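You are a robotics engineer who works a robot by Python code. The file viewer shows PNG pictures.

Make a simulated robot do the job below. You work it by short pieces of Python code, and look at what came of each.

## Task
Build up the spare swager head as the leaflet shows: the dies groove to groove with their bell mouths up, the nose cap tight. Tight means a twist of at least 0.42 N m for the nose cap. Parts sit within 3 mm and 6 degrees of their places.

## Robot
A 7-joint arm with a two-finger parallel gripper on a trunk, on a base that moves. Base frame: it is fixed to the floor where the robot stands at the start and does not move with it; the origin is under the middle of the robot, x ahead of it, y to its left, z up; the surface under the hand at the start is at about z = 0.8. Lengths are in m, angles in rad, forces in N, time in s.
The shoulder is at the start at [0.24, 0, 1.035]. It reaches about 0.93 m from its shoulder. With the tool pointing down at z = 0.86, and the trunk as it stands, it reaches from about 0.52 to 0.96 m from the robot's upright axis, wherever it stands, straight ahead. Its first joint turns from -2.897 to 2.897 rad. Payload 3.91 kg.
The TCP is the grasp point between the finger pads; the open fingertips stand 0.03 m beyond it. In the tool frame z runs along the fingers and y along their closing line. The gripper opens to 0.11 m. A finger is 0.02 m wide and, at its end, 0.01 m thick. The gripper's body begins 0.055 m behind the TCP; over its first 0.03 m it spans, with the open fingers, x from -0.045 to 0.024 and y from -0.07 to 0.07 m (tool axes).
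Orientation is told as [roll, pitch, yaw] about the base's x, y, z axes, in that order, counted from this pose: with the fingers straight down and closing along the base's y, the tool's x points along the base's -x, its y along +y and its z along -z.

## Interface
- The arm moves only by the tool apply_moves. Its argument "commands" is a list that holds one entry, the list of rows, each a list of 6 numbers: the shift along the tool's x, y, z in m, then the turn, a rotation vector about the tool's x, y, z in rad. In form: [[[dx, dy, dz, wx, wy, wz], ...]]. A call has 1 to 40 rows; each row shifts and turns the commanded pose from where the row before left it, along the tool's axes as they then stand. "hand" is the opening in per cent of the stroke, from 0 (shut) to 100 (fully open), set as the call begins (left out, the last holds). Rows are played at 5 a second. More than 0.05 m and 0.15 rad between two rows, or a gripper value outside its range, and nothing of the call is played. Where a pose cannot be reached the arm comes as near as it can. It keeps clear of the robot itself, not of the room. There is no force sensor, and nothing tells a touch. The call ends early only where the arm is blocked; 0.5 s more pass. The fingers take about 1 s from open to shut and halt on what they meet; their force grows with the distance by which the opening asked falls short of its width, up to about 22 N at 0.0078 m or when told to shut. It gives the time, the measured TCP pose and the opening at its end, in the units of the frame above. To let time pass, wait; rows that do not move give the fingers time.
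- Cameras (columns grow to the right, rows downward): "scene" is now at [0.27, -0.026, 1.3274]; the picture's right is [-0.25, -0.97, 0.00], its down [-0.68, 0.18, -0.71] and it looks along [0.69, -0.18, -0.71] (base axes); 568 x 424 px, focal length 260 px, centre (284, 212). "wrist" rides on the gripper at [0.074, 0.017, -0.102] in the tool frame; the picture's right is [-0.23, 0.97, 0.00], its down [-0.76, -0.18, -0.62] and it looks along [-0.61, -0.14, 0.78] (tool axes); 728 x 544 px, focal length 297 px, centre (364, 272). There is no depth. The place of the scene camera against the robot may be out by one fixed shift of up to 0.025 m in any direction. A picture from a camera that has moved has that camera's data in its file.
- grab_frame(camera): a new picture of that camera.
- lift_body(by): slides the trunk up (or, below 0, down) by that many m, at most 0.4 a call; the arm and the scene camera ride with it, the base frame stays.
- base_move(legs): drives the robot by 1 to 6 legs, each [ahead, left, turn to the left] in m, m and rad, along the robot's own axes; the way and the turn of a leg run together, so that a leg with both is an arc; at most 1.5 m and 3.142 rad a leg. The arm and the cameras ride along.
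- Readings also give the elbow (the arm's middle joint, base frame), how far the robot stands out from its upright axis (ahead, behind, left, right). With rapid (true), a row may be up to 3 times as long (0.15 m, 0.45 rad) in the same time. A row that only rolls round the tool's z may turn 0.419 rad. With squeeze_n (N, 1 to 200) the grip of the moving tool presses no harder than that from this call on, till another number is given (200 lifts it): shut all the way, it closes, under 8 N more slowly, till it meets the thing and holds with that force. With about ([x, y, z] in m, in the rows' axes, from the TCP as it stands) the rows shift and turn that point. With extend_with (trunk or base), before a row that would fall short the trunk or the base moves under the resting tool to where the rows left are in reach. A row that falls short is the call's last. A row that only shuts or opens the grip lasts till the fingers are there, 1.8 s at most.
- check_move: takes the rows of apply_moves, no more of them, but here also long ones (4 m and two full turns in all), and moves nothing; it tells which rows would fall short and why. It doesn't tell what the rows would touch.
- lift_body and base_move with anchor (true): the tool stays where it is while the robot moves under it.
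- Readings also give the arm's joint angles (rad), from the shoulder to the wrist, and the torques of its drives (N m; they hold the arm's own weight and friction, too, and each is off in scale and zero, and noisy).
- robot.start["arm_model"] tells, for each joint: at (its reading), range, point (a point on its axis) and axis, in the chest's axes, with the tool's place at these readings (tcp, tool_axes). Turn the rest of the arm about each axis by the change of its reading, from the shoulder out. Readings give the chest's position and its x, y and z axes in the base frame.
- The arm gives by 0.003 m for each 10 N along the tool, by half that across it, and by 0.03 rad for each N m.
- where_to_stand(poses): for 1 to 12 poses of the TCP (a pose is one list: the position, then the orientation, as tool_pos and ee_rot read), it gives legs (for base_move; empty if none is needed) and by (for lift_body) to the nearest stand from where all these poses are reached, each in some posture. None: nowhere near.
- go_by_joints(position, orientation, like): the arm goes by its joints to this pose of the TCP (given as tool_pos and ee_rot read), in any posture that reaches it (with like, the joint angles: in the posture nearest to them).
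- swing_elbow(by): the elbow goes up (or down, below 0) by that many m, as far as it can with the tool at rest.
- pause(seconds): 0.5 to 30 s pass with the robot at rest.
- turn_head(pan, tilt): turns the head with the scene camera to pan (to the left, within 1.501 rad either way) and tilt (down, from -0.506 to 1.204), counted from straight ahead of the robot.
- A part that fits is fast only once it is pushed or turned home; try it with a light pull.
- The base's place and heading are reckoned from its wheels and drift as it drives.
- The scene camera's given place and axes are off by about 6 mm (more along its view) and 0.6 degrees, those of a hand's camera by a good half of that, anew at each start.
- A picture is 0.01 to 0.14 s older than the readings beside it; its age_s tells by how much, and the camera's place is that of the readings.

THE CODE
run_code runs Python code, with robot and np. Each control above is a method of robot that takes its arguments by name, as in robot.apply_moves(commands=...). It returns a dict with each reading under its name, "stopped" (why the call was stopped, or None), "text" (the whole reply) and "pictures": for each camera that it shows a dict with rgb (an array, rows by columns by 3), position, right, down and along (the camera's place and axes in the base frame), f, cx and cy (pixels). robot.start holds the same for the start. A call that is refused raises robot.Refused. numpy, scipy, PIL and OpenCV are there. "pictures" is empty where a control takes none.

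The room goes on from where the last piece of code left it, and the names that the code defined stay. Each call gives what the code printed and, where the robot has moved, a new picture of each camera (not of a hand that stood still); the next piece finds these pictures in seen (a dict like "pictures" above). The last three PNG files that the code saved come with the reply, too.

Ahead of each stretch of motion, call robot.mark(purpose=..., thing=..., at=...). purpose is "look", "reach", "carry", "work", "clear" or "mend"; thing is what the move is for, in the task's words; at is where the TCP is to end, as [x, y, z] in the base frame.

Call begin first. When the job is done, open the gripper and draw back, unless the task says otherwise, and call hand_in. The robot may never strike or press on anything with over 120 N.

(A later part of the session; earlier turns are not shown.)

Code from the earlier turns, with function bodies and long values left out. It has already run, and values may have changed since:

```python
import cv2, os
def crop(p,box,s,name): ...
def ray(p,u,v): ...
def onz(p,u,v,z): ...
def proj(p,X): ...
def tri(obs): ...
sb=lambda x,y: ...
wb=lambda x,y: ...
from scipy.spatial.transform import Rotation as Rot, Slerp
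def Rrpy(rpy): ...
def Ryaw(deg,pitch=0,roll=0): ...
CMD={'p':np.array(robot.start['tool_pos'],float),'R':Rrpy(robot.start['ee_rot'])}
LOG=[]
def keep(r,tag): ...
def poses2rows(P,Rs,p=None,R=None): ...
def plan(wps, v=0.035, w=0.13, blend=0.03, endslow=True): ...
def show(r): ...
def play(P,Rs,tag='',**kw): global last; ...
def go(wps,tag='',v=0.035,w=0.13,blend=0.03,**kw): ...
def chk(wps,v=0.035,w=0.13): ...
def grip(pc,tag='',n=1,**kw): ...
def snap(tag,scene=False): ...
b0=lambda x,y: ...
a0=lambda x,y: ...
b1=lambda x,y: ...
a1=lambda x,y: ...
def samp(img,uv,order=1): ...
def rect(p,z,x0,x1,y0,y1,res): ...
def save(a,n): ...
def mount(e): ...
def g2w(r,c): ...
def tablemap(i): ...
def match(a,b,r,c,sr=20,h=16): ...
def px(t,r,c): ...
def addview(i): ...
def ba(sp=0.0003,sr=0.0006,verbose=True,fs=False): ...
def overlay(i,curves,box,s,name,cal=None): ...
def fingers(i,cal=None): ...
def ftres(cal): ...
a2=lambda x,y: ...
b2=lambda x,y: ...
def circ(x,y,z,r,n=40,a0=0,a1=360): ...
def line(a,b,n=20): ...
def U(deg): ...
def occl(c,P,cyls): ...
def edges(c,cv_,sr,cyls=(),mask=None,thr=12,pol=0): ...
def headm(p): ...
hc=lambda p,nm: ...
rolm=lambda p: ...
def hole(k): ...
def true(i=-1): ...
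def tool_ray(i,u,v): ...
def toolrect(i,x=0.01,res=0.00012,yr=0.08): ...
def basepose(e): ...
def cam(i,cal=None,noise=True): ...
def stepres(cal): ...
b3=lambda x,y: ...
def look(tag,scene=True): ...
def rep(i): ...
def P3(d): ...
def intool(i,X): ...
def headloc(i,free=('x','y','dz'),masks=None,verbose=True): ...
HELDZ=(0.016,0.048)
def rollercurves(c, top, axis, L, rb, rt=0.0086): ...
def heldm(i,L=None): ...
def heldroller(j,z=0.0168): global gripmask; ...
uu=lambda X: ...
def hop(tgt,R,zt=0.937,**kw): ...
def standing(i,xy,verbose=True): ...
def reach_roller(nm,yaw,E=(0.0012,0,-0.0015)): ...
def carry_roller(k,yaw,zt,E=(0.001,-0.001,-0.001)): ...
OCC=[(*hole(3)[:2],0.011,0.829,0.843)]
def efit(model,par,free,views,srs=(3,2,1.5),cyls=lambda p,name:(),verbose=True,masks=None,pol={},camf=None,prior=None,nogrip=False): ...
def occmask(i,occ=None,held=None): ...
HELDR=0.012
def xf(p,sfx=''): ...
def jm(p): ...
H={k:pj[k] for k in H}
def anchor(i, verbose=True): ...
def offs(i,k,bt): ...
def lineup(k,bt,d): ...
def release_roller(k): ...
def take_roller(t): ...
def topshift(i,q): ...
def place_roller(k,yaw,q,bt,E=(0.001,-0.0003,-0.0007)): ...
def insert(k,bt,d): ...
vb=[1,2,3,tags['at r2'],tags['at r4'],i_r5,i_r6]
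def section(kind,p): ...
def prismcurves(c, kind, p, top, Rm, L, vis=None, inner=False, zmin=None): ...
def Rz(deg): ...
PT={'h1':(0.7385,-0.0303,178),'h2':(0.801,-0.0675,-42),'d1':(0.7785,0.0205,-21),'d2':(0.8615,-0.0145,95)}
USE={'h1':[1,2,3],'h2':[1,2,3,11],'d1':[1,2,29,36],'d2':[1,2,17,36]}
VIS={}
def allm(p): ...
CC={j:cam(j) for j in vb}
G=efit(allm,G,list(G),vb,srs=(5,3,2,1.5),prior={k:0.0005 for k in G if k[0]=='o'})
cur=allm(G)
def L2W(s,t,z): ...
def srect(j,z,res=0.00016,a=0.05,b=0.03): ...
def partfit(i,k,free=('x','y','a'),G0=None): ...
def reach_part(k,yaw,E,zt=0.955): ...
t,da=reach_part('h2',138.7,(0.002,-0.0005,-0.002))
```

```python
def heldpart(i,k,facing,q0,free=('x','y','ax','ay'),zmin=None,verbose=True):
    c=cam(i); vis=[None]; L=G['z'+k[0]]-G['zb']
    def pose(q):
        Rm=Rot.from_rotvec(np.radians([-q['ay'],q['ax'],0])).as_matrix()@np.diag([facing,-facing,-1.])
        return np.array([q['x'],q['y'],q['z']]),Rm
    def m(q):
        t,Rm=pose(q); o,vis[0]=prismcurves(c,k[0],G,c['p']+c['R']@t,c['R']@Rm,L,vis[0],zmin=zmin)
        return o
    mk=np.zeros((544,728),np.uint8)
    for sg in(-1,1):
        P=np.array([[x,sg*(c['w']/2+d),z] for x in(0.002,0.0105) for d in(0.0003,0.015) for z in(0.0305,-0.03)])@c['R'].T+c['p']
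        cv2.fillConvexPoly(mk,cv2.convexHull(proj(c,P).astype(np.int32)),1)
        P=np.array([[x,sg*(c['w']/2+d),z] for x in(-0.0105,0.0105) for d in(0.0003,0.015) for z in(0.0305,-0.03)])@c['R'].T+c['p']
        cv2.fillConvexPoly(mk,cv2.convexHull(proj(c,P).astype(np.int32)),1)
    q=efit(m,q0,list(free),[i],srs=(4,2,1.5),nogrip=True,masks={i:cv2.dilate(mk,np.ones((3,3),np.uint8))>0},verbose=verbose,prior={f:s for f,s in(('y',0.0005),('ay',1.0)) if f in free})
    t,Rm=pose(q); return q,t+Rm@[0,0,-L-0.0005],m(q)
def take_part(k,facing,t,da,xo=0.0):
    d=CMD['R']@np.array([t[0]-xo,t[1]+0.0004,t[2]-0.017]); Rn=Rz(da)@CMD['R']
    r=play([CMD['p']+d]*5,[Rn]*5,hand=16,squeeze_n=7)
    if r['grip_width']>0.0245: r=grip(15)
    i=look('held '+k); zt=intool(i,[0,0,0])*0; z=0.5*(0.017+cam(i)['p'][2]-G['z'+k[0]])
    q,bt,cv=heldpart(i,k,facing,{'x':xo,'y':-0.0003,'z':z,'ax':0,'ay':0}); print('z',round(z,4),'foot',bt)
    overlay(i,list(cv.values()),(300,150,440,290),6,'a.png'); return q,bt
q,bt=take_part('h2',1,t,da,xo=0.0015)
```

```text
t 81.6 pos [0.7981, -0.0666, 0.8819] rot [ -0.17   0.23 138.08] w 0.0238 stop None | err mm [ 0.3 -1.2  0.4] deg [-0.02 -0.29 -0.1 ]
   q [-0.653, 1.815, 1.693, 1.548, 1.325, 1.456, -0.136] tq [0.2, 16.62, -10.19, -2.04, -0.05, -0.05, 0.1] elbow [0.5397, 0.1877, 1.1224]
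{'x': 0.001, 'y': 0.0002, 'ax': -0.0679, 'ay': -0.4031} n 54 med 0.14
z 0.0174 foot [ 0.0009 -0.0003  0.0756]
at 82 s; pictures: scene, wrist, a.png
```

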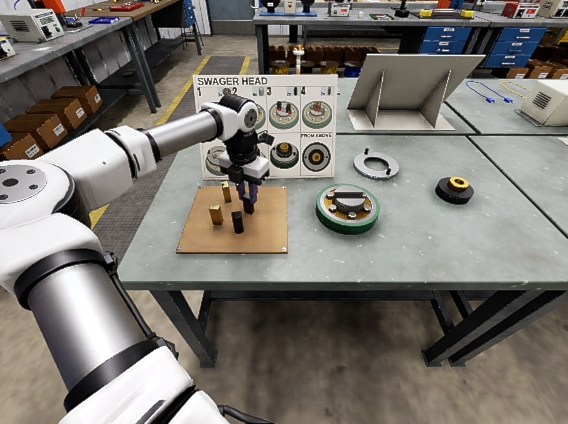

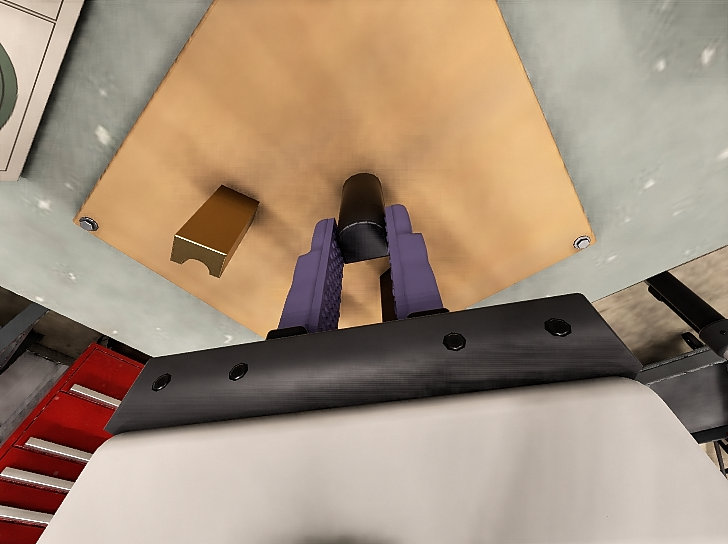

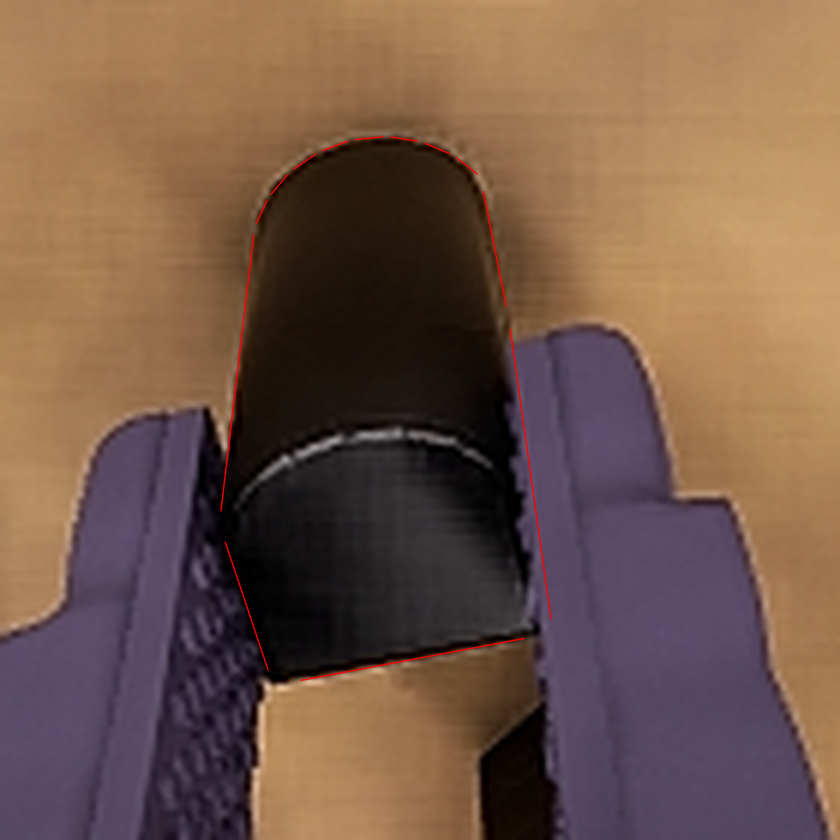

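```python
RS=Ryaw(H['as'])
def slotoffs(i,s,bt):
    c=anchor(i); foot=c['p']+c['R']@bt; d=L2W(s,0,H['zh'])-foot
    yaw=np.degrees(np.arctan2(-c['R'][1,0],-c['R'][0,0]))
    print('slot - foot: along %.2f across %.2f up %.2f mm; yaw off %.2f'%(d@U(H['as'])*1000,d@U(H['as']+90)*1000,d[2]*1000,yaw-H['as']), 'tool tilt',np.degrees(c['R'][:2,2]).round(2)); return d
def carry_part(k,s,facing,q,bt,E=(0.0015,-0.001,-0.001),zf=0.866):
    global HELDZ,HELDR
    HELDZ=(0.016,0.077);HELDR=0.018
    tgt=L2W(s,0,zf)-RS@bt; a=CMD['p']; zt=0.972
    robot.mark(purpose='carry',thing={'h':'hammer','d':'die'}[k[0]],at=[tgt[0],tgt[1],0.892])
    tgt=tgt-np.array(E)
    go([((a[0],a[1],zt),CMD['R']),((tgt[0],tgt[1],zt),RS),(tgt,RS)],blend=0.028,squeeze_n=13)
    i=look('pre slot '+k); q2,bt2,cv=heldpart(i,k,facing,q); print('foot',bt2)
    d=slotoffs(i,s,bt2)
    q2,bt2,cv=heldpart(i,k,facing,q2,verbose=False)
    overlay(i,list(cv.values())+[v for n,v in headm(H).items() if n[0] in 'stgw'],(270,70,480,290),5,'a.png'); return q2,bt2,d
q,bt,d=carry_part('h2',-0.0285,1,q,bt)
```

```text
t 84.8 pos [0.7334, -0.3539, 0.9427] rot [ 0.17 -0.11 75.46] w 0.024 stop None | err mm [2.5 0.9 0.1] deg [0.15 0.14 0.09]
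   q [-0.035, 1.826, 1.604, 1.286, 1.318, 1.613, 0.572] tq [-0.06, 19.05, -10.82, -1.81, 0.08, -0.13, -0.01] elbow [0.5873, -0.0237, 1.125]
{'x': 0.0011, 'y': 0.0003, 'ax': -0.1254, 'ay': -0.5197} n 39 med 0.1
foot [ 0.0009 -0.0002  0.0756]
anchor n 160 corr [ 0.8 -1.7 -0.1  0.8 -0.3  0. ] tool [ 0.7352 -0.3553  0.9433] tool-cmd [ 4.3 -0.4  0.7]
slot - foot: along -1.40 across 2.37 up -6.86 mm; yaw off 0.10 tool tilt [-0.07  0.16]
at 85 s; pictures: scene, wrist, a.png
```

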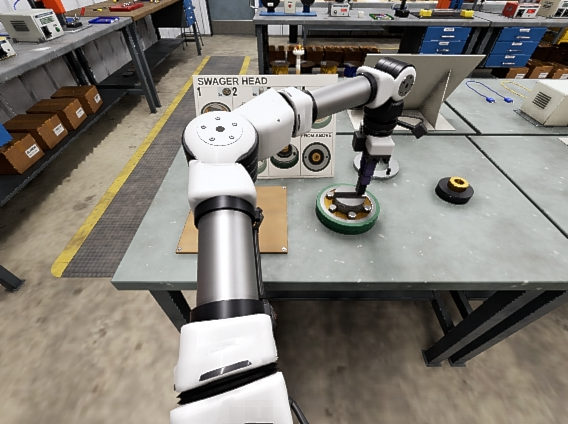

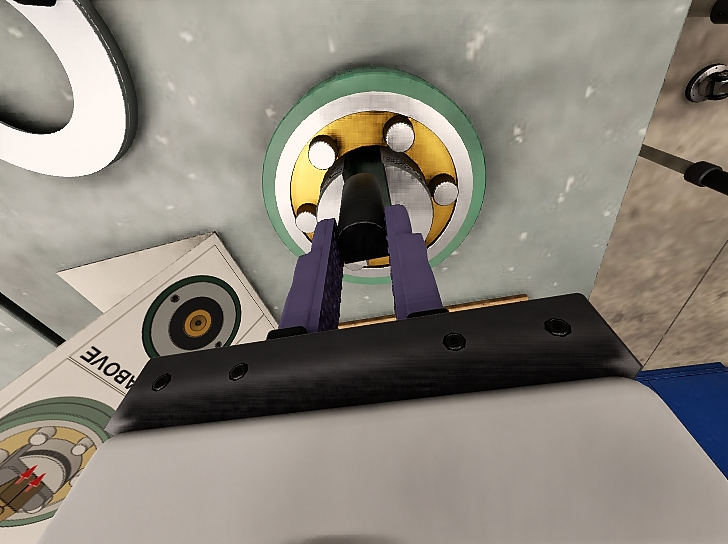

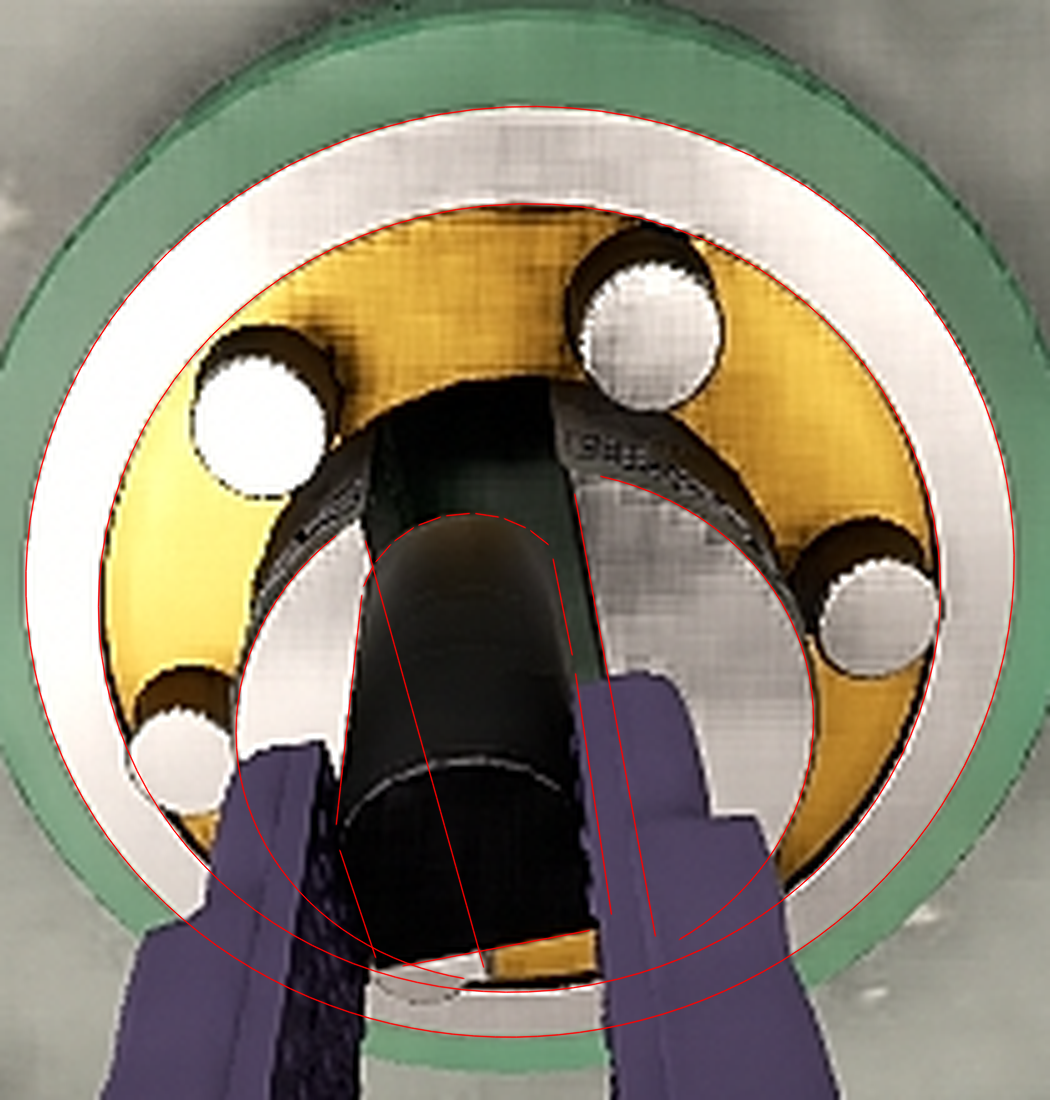

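```python
def lineup_s(s,bt,d,h=0.0015):
    go([(CMD['p']+[d[0],d[1],-0.001],CMD['R']),(CMD['p']+d+[0,0,h],CMD['R'])],v=0.012)
    i=look('over slot'); return slotoffs(i,s,bt)
def sink(d,dz,side=np.zeros(3),v=0.009):
    a=CMD['p']+[d[0],d[1],0]; n=int(np.ceil(abs(dz)/v))
    zs=[0,-0.002]+list(np.linspace(-0.002,dz,n+1)[1:-1])+[dz*0.97,dz] 
    P=[a+[0,0,z]+side*np.clip((z/dz-0.5)*2,0,1) for z in zs]
    return play(P,[CMD['R']]*len(P))
d=lineup_s(-0.0285,bt,d)
if abs(d@U(H['as']+90))<0.001 and np.hypot(*d[:2])<0.0015:
    sink(d,d[2]-0.029); i=look('half in'); d=slotoffs(i,-0.0285,bt)
    q2,bt2,cv=heldpart(i,'h2',1,q); overlay(i,list(cv.values()),(290,120,450,290),5,'a.png')
```

```text
t 85.6 pos [0.731, -0.3551, 0.9376] rot [ 0.17  0.   75.46] w 0.024 stop None | err mm [2.8 0.5 0.4] deg [0.04 0.17 0.09]
   q [-0.037, 1.819, 1.607, 1.306, 1.321, 1.602, 0.555] tq [-0.05, 18.66, -10.94, -1.65, 0.08, -0.05, 0.04] elbow [0.593, -0.0233, 1.1212]
anchor n 157 corr [ 0.7 -1.7 -0.2  0.6 -0.6  0.1] tool [ 0.7312 -0.3566  0.9368] tool-cmd [ 2.9 -1.  -0.4]
slot - foot: along 1.08 across -1.16 up -0.43 mm; yaw off 0.09 tool tilt [-0.09  0.07]
at 86 s; pictures: scene, wrist
```

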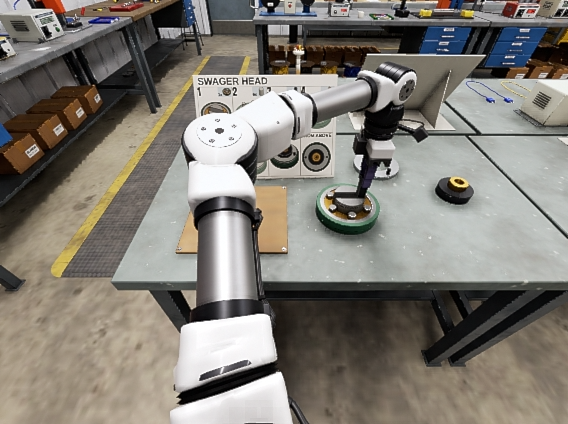

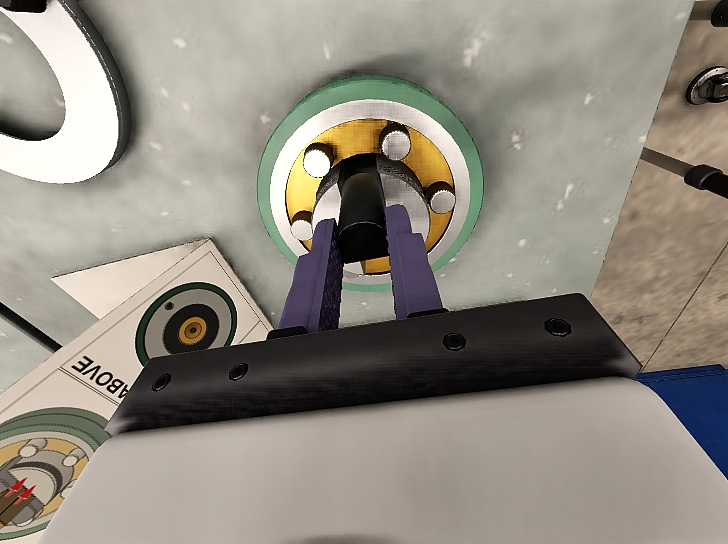

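```python
sink(d*0.9,d[2]-0.028); i=look('half in'); d=slotoffs(i,-0.0285,bt)
q2,bt2,cv=heldpart(i,'h2',1,q,free=('x','ax')); overlay(i,list(cv.values()),(290,120,450,290),5,'a.png');
```

```text
t 87.2 pos [0.7323, -0.3559, 0.9075] rot [ 0.17  0.   75.46] w 0.024 stop None | err mm [ 2.8 -1.  -1.3] deg [0.04 0.17 0.09]
   q [-0.04, 1.78, 1.637, 1.323, 1.351, 1.56, 0.548] tq [-0.19, 19.17, -10.98, -1.62, 0.0, -0.01, -0.01] elbow [0.5948, -0.0219, 1.1068]
anchor n 137 corr [-0.1 -0.8 -1.   0.7 -0.5  0. ] tool [ 0.7318 -0.357   0.9066] tool-cmd [ 2.3 -2.  -2.2]
slot - foot: along 1.23 across -0.48 up 29.84 mm; yaw off 0.09 tool tilt [-0.09  0.06]
{'x': 0.0006, 'ax': 2.6713} n 33 med 0.28
at 87 s; pictures: scene, wrist, a.png
```

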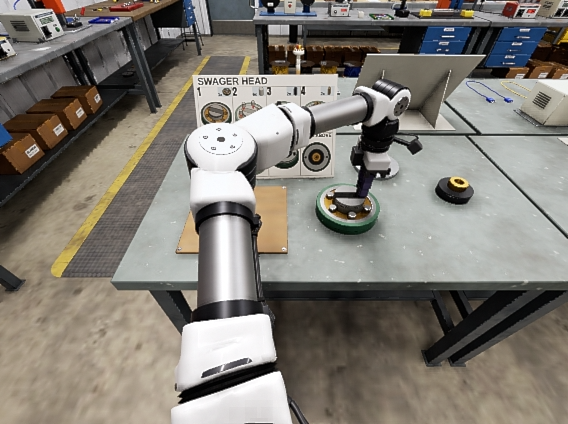

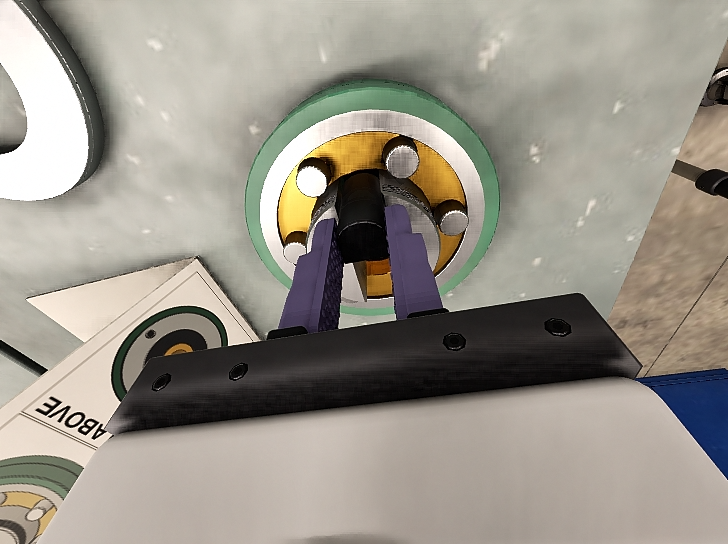

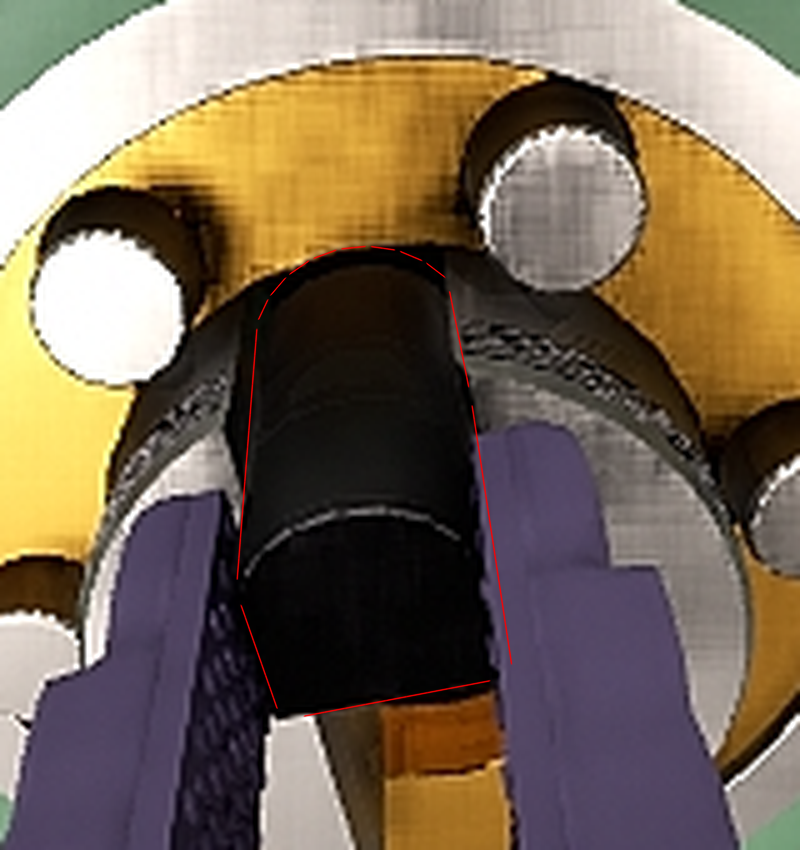

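```python
cor=U(H['as'])*0.0005+U(H['as']+90)*-0.0004
sink(cor,-0.0140,side=U(H['as'])*-0.0006,v=0.006); i=look('in'); d=slotoffs(i,-0.030,bt)
q2,bt2,cv=heldpart(i,'h2',1,q,free=('x',),zmin=0.02); overlay(i,list(cv.values()),(290,120,450,290),5,'a.png');
```

```text
t 88.7 pos [0.7321, -0.3552, 0.8933] rot [ 0.06 -0.11 75.57] w 0.024 stop None | err mm [ 2.2 -0.1 -1.5] deg [0.13 0.03 0.2 ]
   q [-0.038, 1.765, 1.649, 1.33, 1.365, 1.543, 0.543] tq [0.69, 18.36, -10.61, -1.74, -0.02, -0.17, 0.02] elbow [0.5911, -0.0203, 1.1012]
anchor n 123 corr [ 0.3 -1.4  0.5  0.1  0.4 -0.1] tool [ 0.7318 -0.3569  0.8935] tool-cmd [ 1.9 -1.7 -1.3]
slot - foot: along -0.48 across -0.42 up 42.90 mm; yaw off 0.16 tool tilt [-0.02  0.12]
{'x': 0.001} n 10 med 0.19
at 89 s; pictures: scene, wrist, a.png
```

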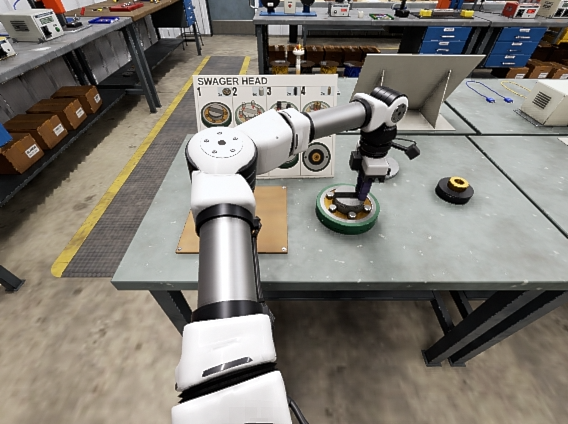

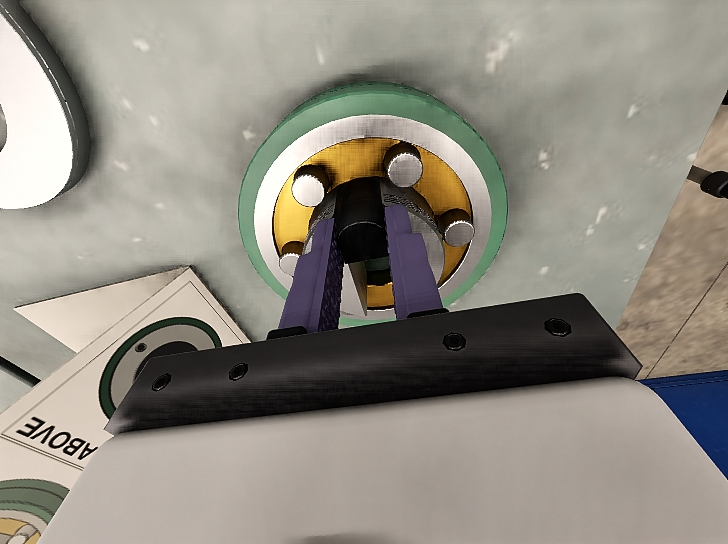

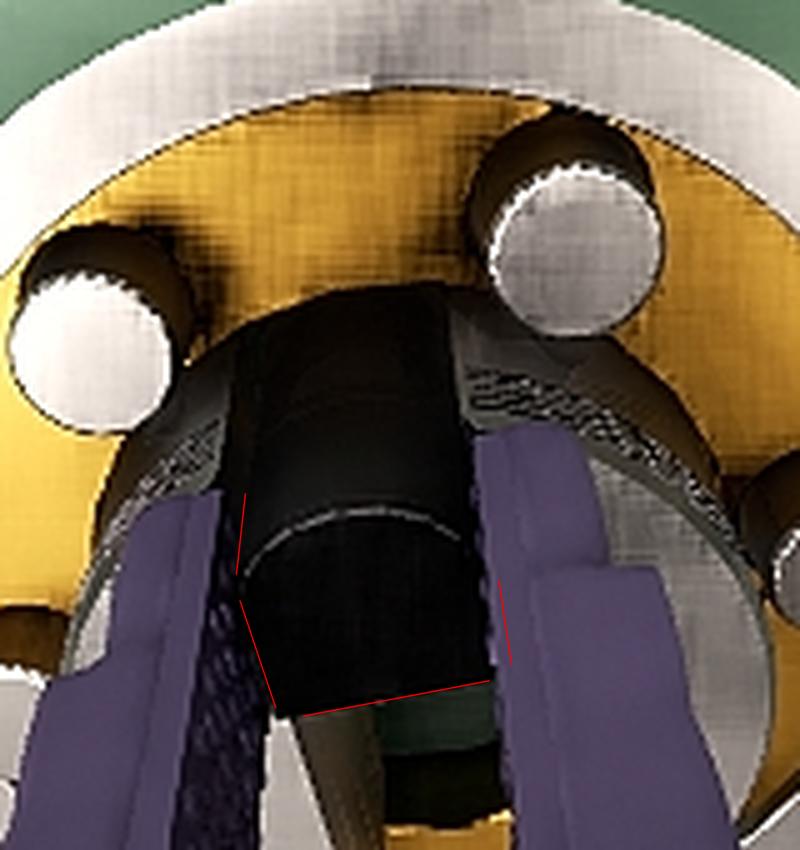

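```python
def seated(i,kind,s,facing,verbose=True,free=('s','t','z')):
    # facing: +1 front towards +s
    c=cam(i); vis=[None]
    def m(p):
        o,vis[0]=prismcurves(c,kind,G,L2W(p['s'],p['t'],p['z']),Rz(H['as']+(0 if facing>0 else 180)+p['a']),0.059,vis[0],zmin=0.008,inner=True); return o
    p=efit(m,{'s':s,'t':0.,'z':0.811+G['z'+kind]-G['zb'],'a':0.},list(free),[i],srs=(4,2,1.5),verbose=verbose); return p,m(p)
def release_part(k,dz=-0.0015,pc=35):
    robot.mark(purpose='clear',thing={'h':'hammer','d':'die'}[k[0]],at=list(CMD['p']))
    play([CMD['p']+[0,0,dz]]*4,[CMD['R']]*4,hand=pc)
    i=look('released '+k); anchor(i); return i
i=release_part('h2')
p,cv=seated(i,'h',-0.0295,-1,free=('s','t')); overlay(i,list(cv.values()),(290,160,450,290),7,'a.png');
```

```text
t 89.5 pos [0.7298, -0.3553, 0.8956] rot [ 0.06 -0.11 75.46] w 0.0385 stop None | err mm [-0.1 -0.2  2.3] deg [0.13 0.03 0.09]
   q [-0.04, 1.765, 1.649, 1.333, 1.365, 1.541, 0.541] tq [0.0, 16.65, -8.87, -1.0, -0.16, 0.12, 0.05] elbow [0.5911, -0.0203, 1.1012]
anchor n 141 corr [ 0.7 -1.7 -1.4 -0.  -0.1 -0.1] tool [ 0.731  -0.3573  0.8934] tool-cmd [ 1.1 -2.1  0.1]
{'s': -0.0295, 't': 0.0018} n 51 med 0.24
at 90 s; pictures: scene, wrist, a.png
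```

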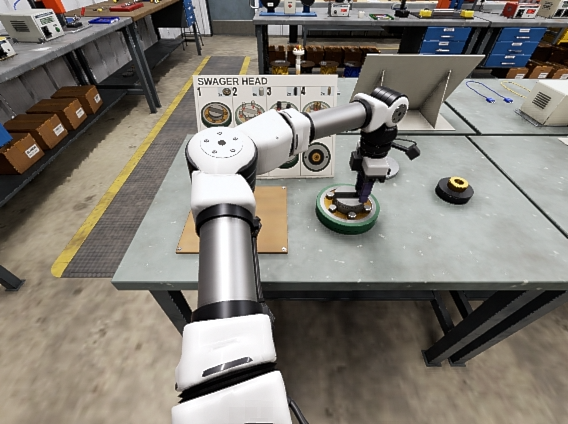

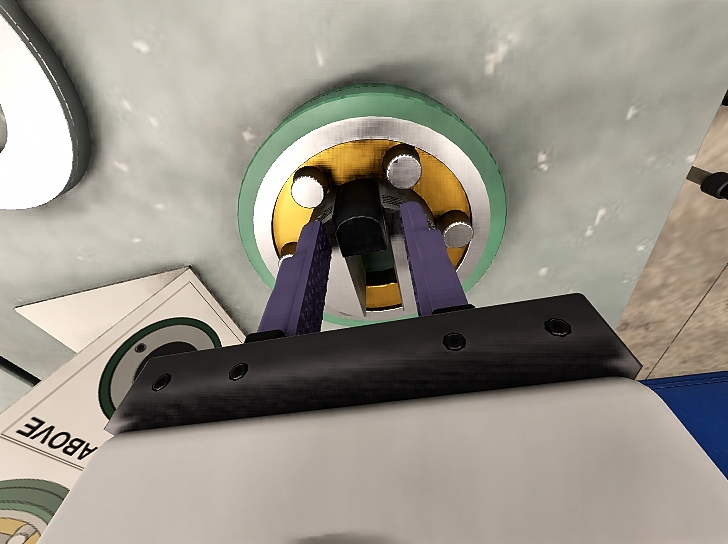

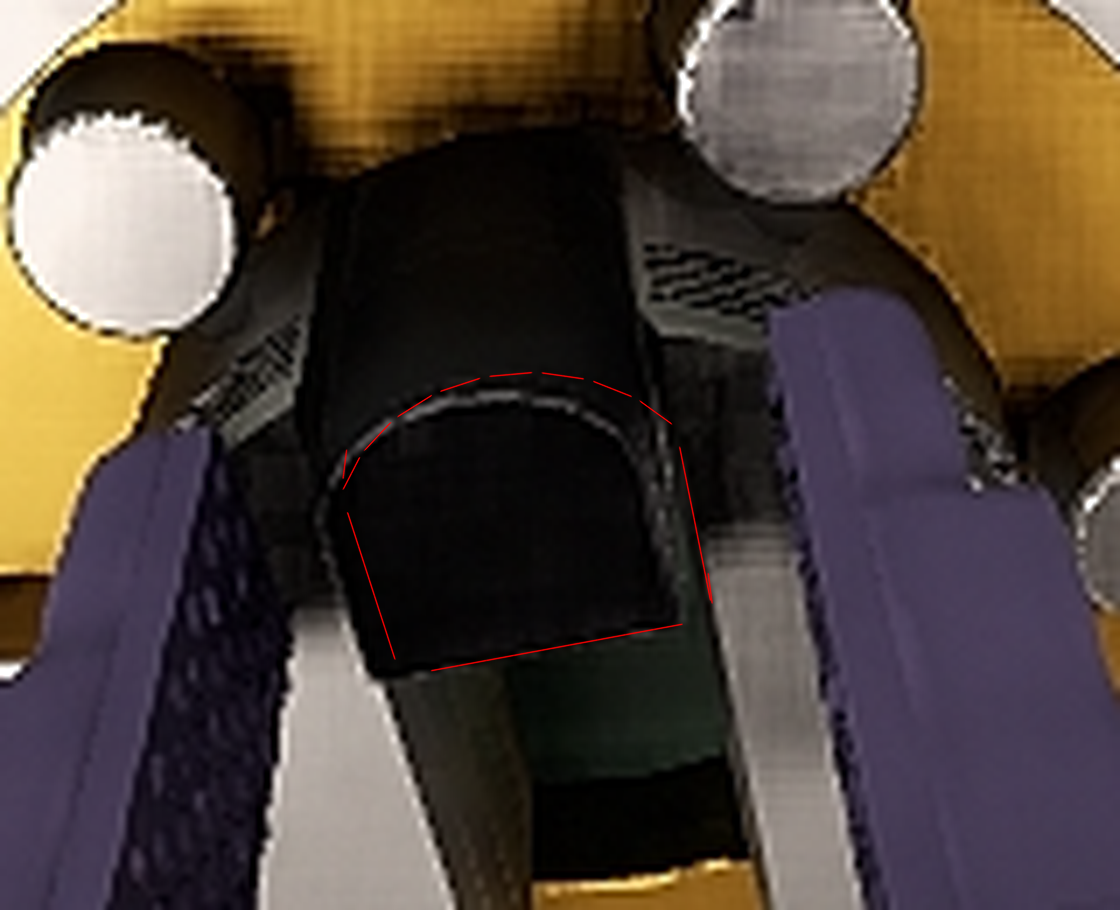

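```python
GD=0.0205
def reach_part(k,yaw,E,zt=0.96):
    tgt=np.array([G['x'+k],G['y'+k],G['z'+k[0]]+GD])
    robot.mark(purpose='reach',thing={'h':'hammer','d':'die'}[k[0]],at=list(tgt))
    hop(tgt-np.array(E),Ryaw(yaw),zt=zt,hand=35)
    i=look('at '+k); p,cv=partfit(i,k); t=intool(i,[p['x'],p['y'],G['z'+k[0]]+p['dz']]); c=cam(i)
    da=(p['a']-np.degrees(np.arctan2(-c['R'][1,0],-c['R'][0,0]))+90)%180-90
    print('part in tool',t,'yaw off',round(da,2))
    overlay(i,list(cv.values())+fingers(i),(280,140,460,300),5,'a.png'); return t,da
def take_part(k,facing,t,da,xo=0.0):
    d=CMD['R']@np.array([t[0]-xo,t[1]+0.0002,t[2]-GD]); Rn=Rz(da)@CMD['R']
    r=play([CMD['p']+d]*5,[Rn]*5,hand=16,squeeze_n=7)
    if r['grip_width']>0.0245: r=grip(15)
    i=look('held '+k); z=0.5*(GD+cam(i)['p'][2]-G['z'+k[0]])
    q,bt,cv=heldpart(i,k,facing,{'x':xo,'y':-0.0001,'z':z,'ax':0,'ay':0}); print('z',round(z,4),'foot',bt)
    overlay(i,list(cv.values()),(300,150,440,290),6,'b.png'); return q,bt
OCC.append((*L2W(-0.0295,0,0)[:2],0.0165,0.829,0.870))
t,da=reach_part('h1',174.3,(0.001,0.0,-0.001))
```

```text
t 93.9 pos [0.7371, -0.0301, 0.8855] rot [  0.11   0.   174.35] w 0.0388 stop None | err mm [ 0.5 -1.2 -0.1] deg [-0.11  0.01  0.05]
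   q [-0.848, 1.812, 1.621, 1.806, 1.347, 1.466, -0.84] tq [-0.41, 15.22, -10.62, -1.5, 0.1, -0.07, 0.0] elbow [0.4988, 0.2402, 1.1187]
{'x': 0.7353, 'y': -0.029, 'a': 174.0772, 'dz': 0.0003} n 88 med 0.11
part in tool [-0.0021 -0.0014  0.0207] yaw off -0.23
at 94 s; pictures: scene, wrist, a.png
```

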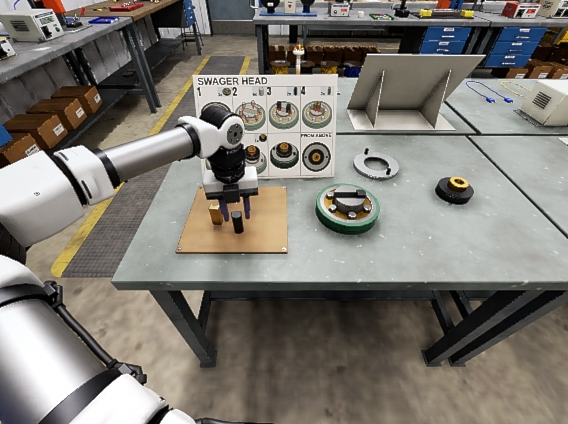

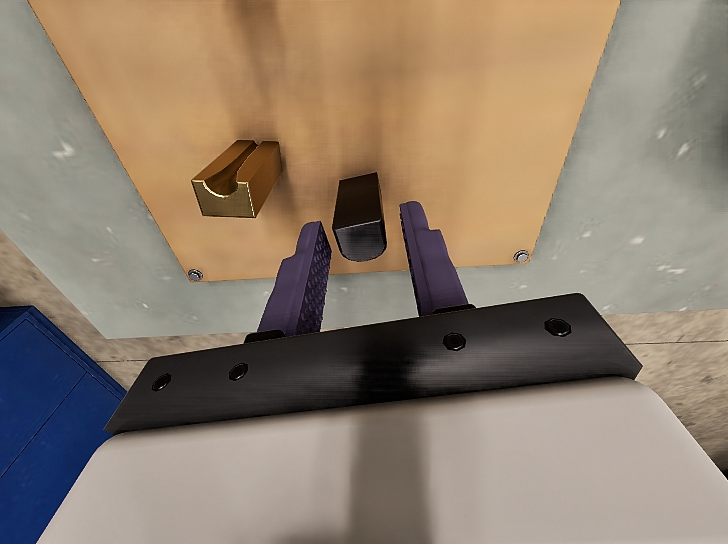

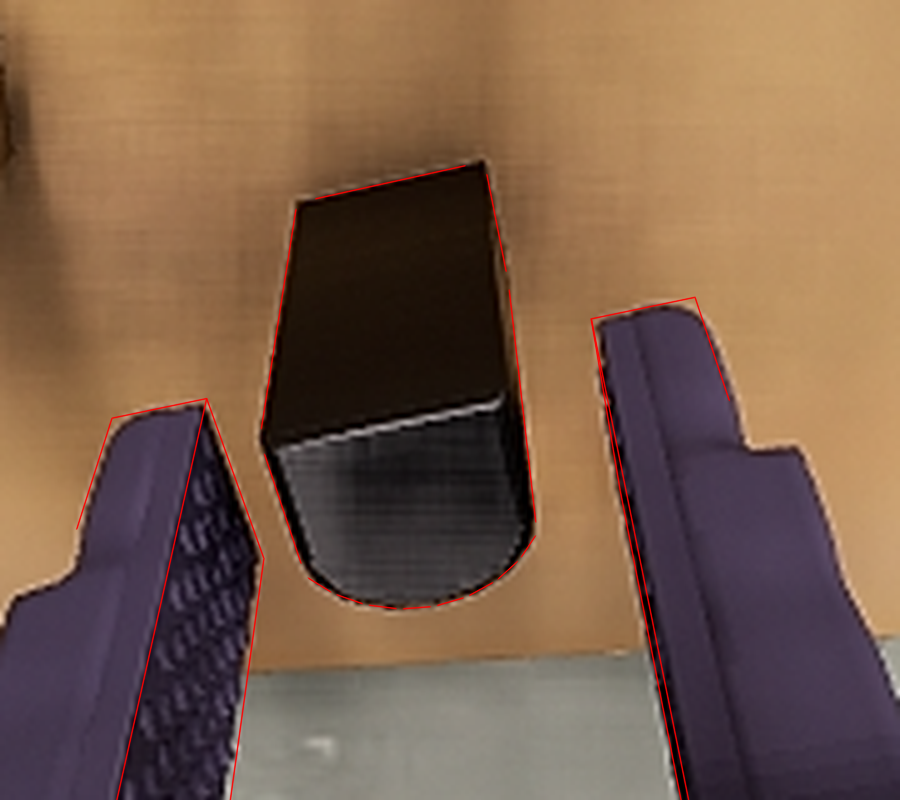

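```python
q,bt=take_part('h1',-1,t,da,xo=-0.0015)
if 0.0225<last['grip_width']<0.0245 and abs(q['ax'])<1.5:
    q,bt,d=carry_part('h1',0.0280,-1,q,bt,E=(0.003,-0.0012,0.0),zf=0.8655)
```

```text
t 95.4 pos [0.7374, -0.0296, 0.8839] rot [  0.11   0.11 174.35] w 0.024 stop None | err mm [ 1.3 -2.  -1.4] deg [-0.13 -0.1   0.28]
   q [-0.852, 1.812, 1.621, 1.806, 1.347, 1.466, -0.838] tq [0.16, 14.92, -10.47, -1.49, 0.05, -0.07, 0.06] elbow [0.4978, 0.2388, 1.1191]
{'x': -0.0016, 'y': -0.0002, 'ax': -0.2227, 'ay': -0.047} n 57 med 0.1
z 0.0206 foot [-0.0018 -0.0002  0.0788]
t 99.6 pos [0.7432, -0.3028, 0.9417] rot [ 0.17  0.17 75.52] w 0.0237 stop None | err mm [ 0.2 -0.2 -2.6] deg [-0.12  0.21  0.15]
   q [-0.169, 1.773, 1.517, 1.393, 1.377, 1.656, 0.586] tq [0.07, 18.46, -11.26, -1.69, -0.01, -0.02, 0.02] elbow [0.5924, 0.0252, 1.1091]
{'x': -0.0014, 'y': -0.0001, 'ax': -0.4919, 'ay': -0.182} n 53 med 0.11
foot [-0.0019 -0.0002  0.0788]
anchor n 219 corr [ 0.  -1.6 -0.2  0.2 -0.9 -0.1] tool [ 0.7432 -0.3045  0.942 ] tool-cmd [ 0.2 -1.8 -2.3]
slot - foot: along 1.50 across -2.65 up -2.38 mm; yaw off 0.12 tool tilt [-0.12 -0.14]
at 100 s; pictures: scene, wrist, b.png, a.png
```

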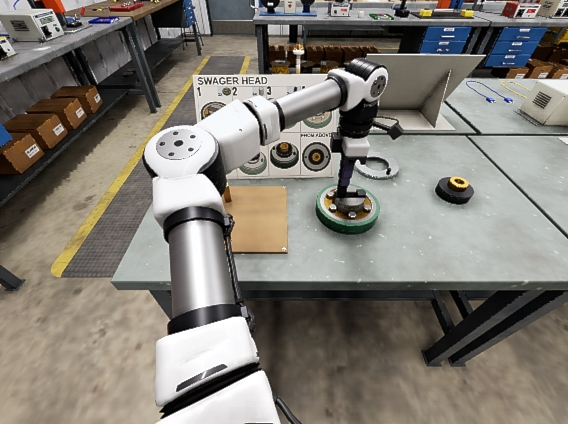

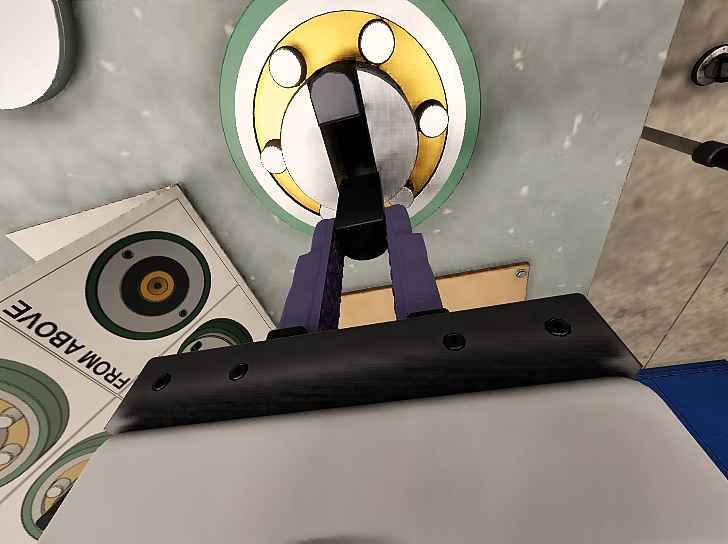

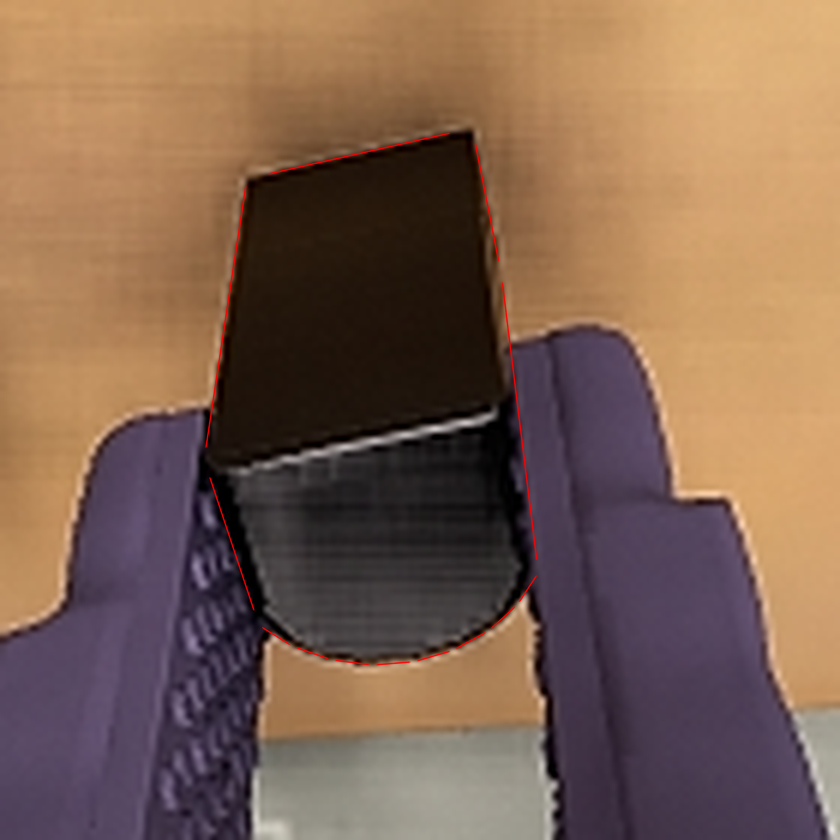

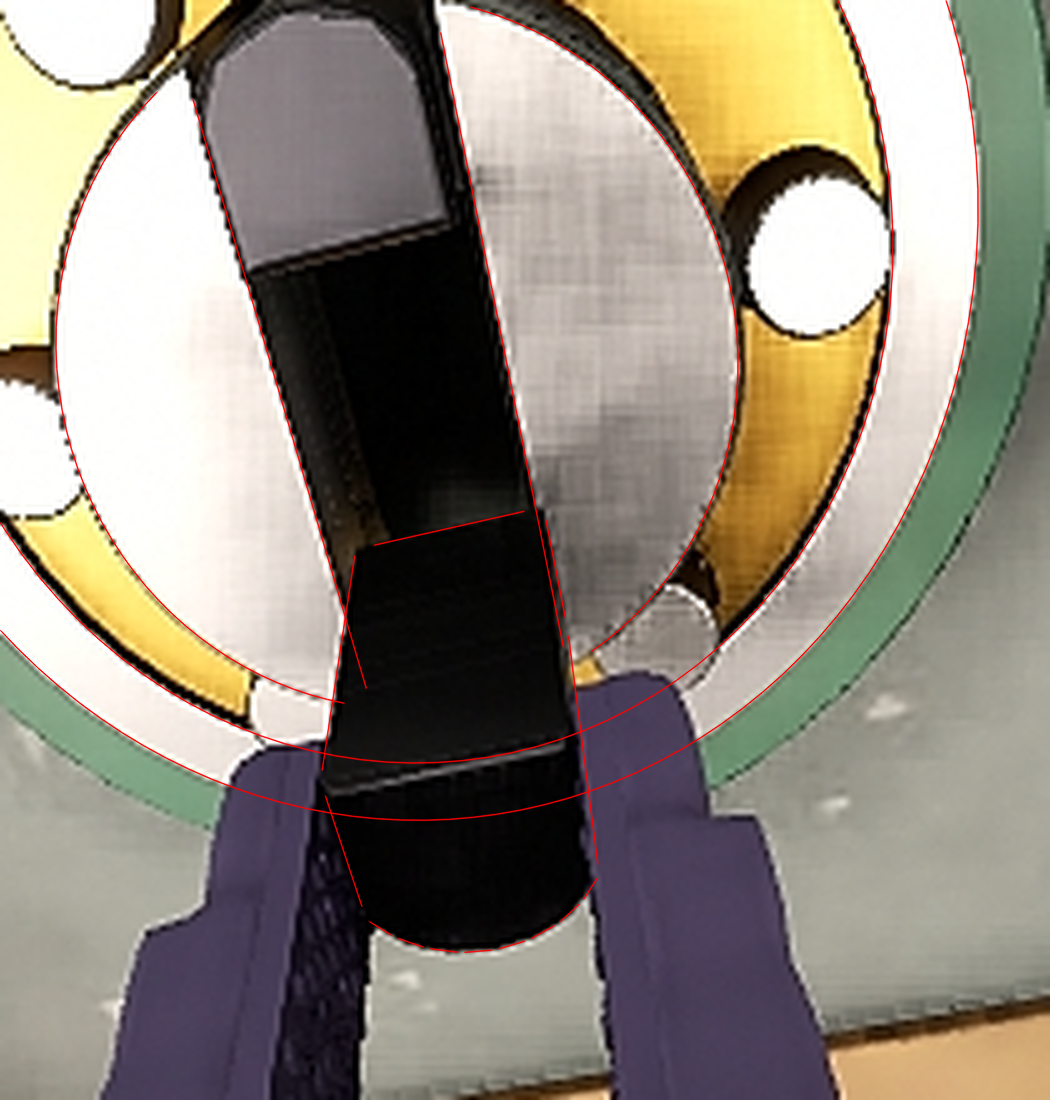

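```python
def shift(d,dz=0):
    a=CMD['p']+[d[0],d[1],dz]; return play([0.5*(a+CMD['p']),a],[CMD['R']]*2)
shift(d*0.9,-0.0003); i=look('over slot'); d=slotoffs(i,0.028,bt)
if abs(d@U(H['as']+90))<0.0013 and np.hypot(*d[:2])<0.002:
    sink(d*0.9,d[2]-0.028); i=look('half in'); d=slotoffs(i,0.028,bt)
    q2,bt2,cv=heldpart(i,'h1',-1,q,free=('x',),zmin=0.02); overlay(i,list(cv.values()),(290,120,450,290),5,'a.png')
```

```text
t 100.4 pos [0.7457, -0.302, 0.9445] rot [ 0.17  0.17 75.52] w 0.0237 stop None | err mm [ 0.  -0.1  0.5] deg [-0.12  0.21  0.15]
   q [-0.168, 1.775, 1.517, 1.381, 1.377, 1.66, 0.597] tq [0.14, 18.75, -11.18, -1.42, 0.05, -0.04, -0.02] elbow [0.594, 0.0229, 1.1074]
anchor n 221 corr [ 0.9 -1.6 -1.4  0.4 -0.7 -0. ] tool [ 0.7464 -0.3035  0.9428] tool-cmd [ 0.8 -1.5 -1.1]
slot - foot: along -0.29 across 0.19 up -3.24 mm; yaw off 0.12 tool tilt [-0.14 -0.12]
t 102.0 pos [0.7453, -0.3016, 0.9124] rot [ 0.17  0.17 75.52] w 0.0237 stop None | err mm [-0.1  0.5 -0.3] deg [-0.12  0.21  0.15]
   q [-0.175, 1.735, 1.55, 1.407, 1.408, 1.616, 0.585] tq [0.02, 18.38, -11.3, -1.07, 0.04, -0.13, 0.01] elbow [0.5985, 0.0272, 1.0954]
anchor n 191 corr [ 0.6 -1.6 -0.3  0.3 -0.7 -0.1] tool [ 0.746  -0.3036  0.9117] tool-cmd [ 0.6 -1.5 -1. ]
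slot - foot: along -0.05 across -0.20 up 27.87 mm; yaw off 0.13 tool tilt [-0.14 -0.1 ]
{'x': -0.0014} n 26 med 0.13
at 102 s; pictures: scene, wrist, a.png
```

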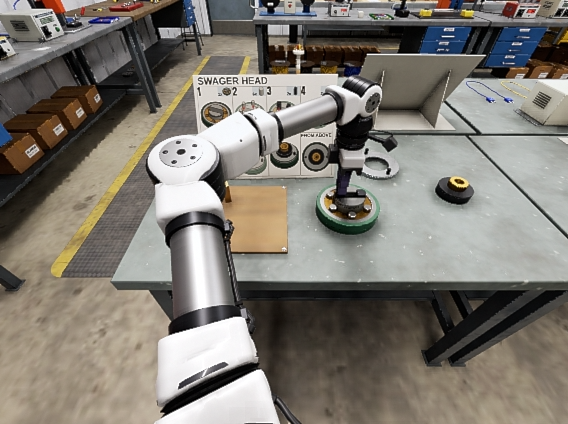

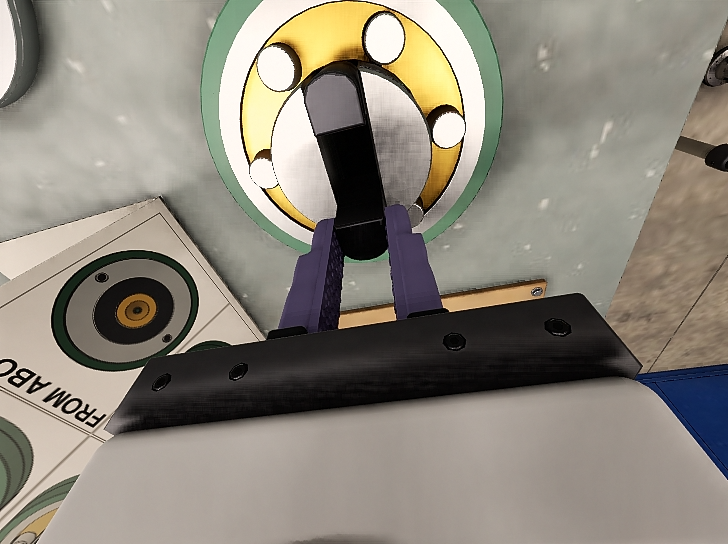

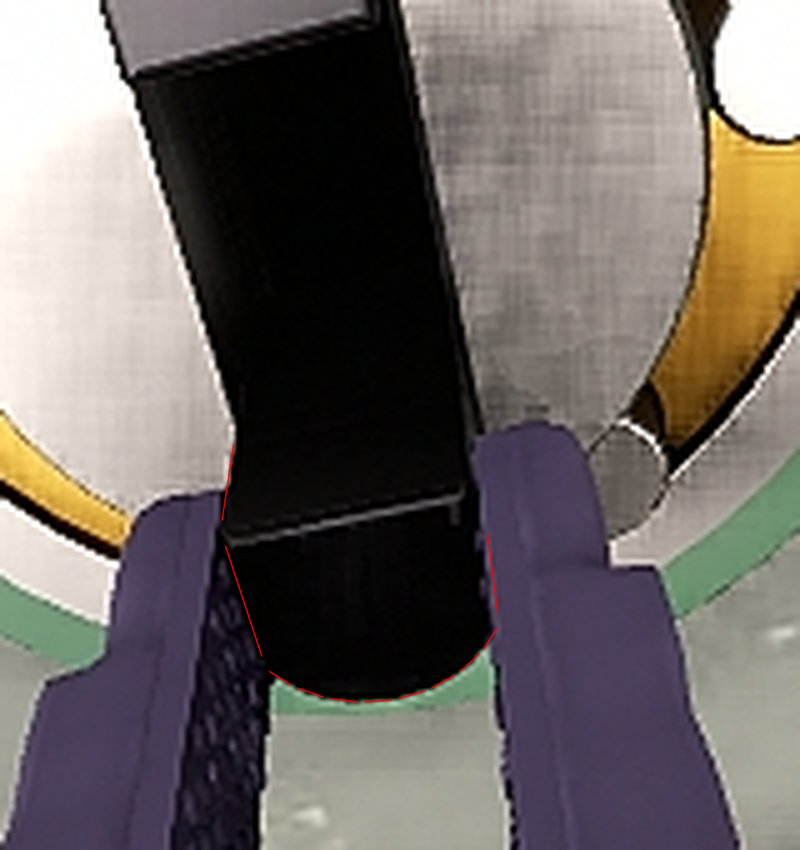

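```python
sink(d,-0.0165,side=U(H['as'])*0.0018,v=0.006); i=look('in'); d=slotoffs(i,0.030,bt)
q2,bt2,cv=heldpart(i,'h1',-1,q,free=('x',),zmin=0.012); overlay(i,list(cv.values()),(290,120,450,290),5,'a.png');
```

```text
t 103.5 pos [0.7458, -0.3002, 0.8954] rot [ 0.17  0.17 75.52] w 0.0237 stop None | err mm [-0.3  0.3 -0.8] deg [-0.12  0.21  0.15]
   q [-0.178, 1.714, 1.567, 1.415, 1.426, 1.593, 0.585] tq [-0.43, 18.38, -11.38, -1.69, 0.3, -0.18, 0.03] elbow [0.597, 0.0276, 1.0848]
anchor n 184 corr [ 0.6 -2.7  0.2  1.   0.1  0.2] tool [ 0.7467 -0.3028  0.8957] tool-cmd [ 0.6 -2.3 -0.5]
slot - foot: along 1.01 across 0.19 up 43.90 mm; yaw off 0.13 tool tilt [-0.21 -0.09]
{'x': -0.0014} n 20 med 0.11
at 104 s; pictures: scene, wrist, a.png
```

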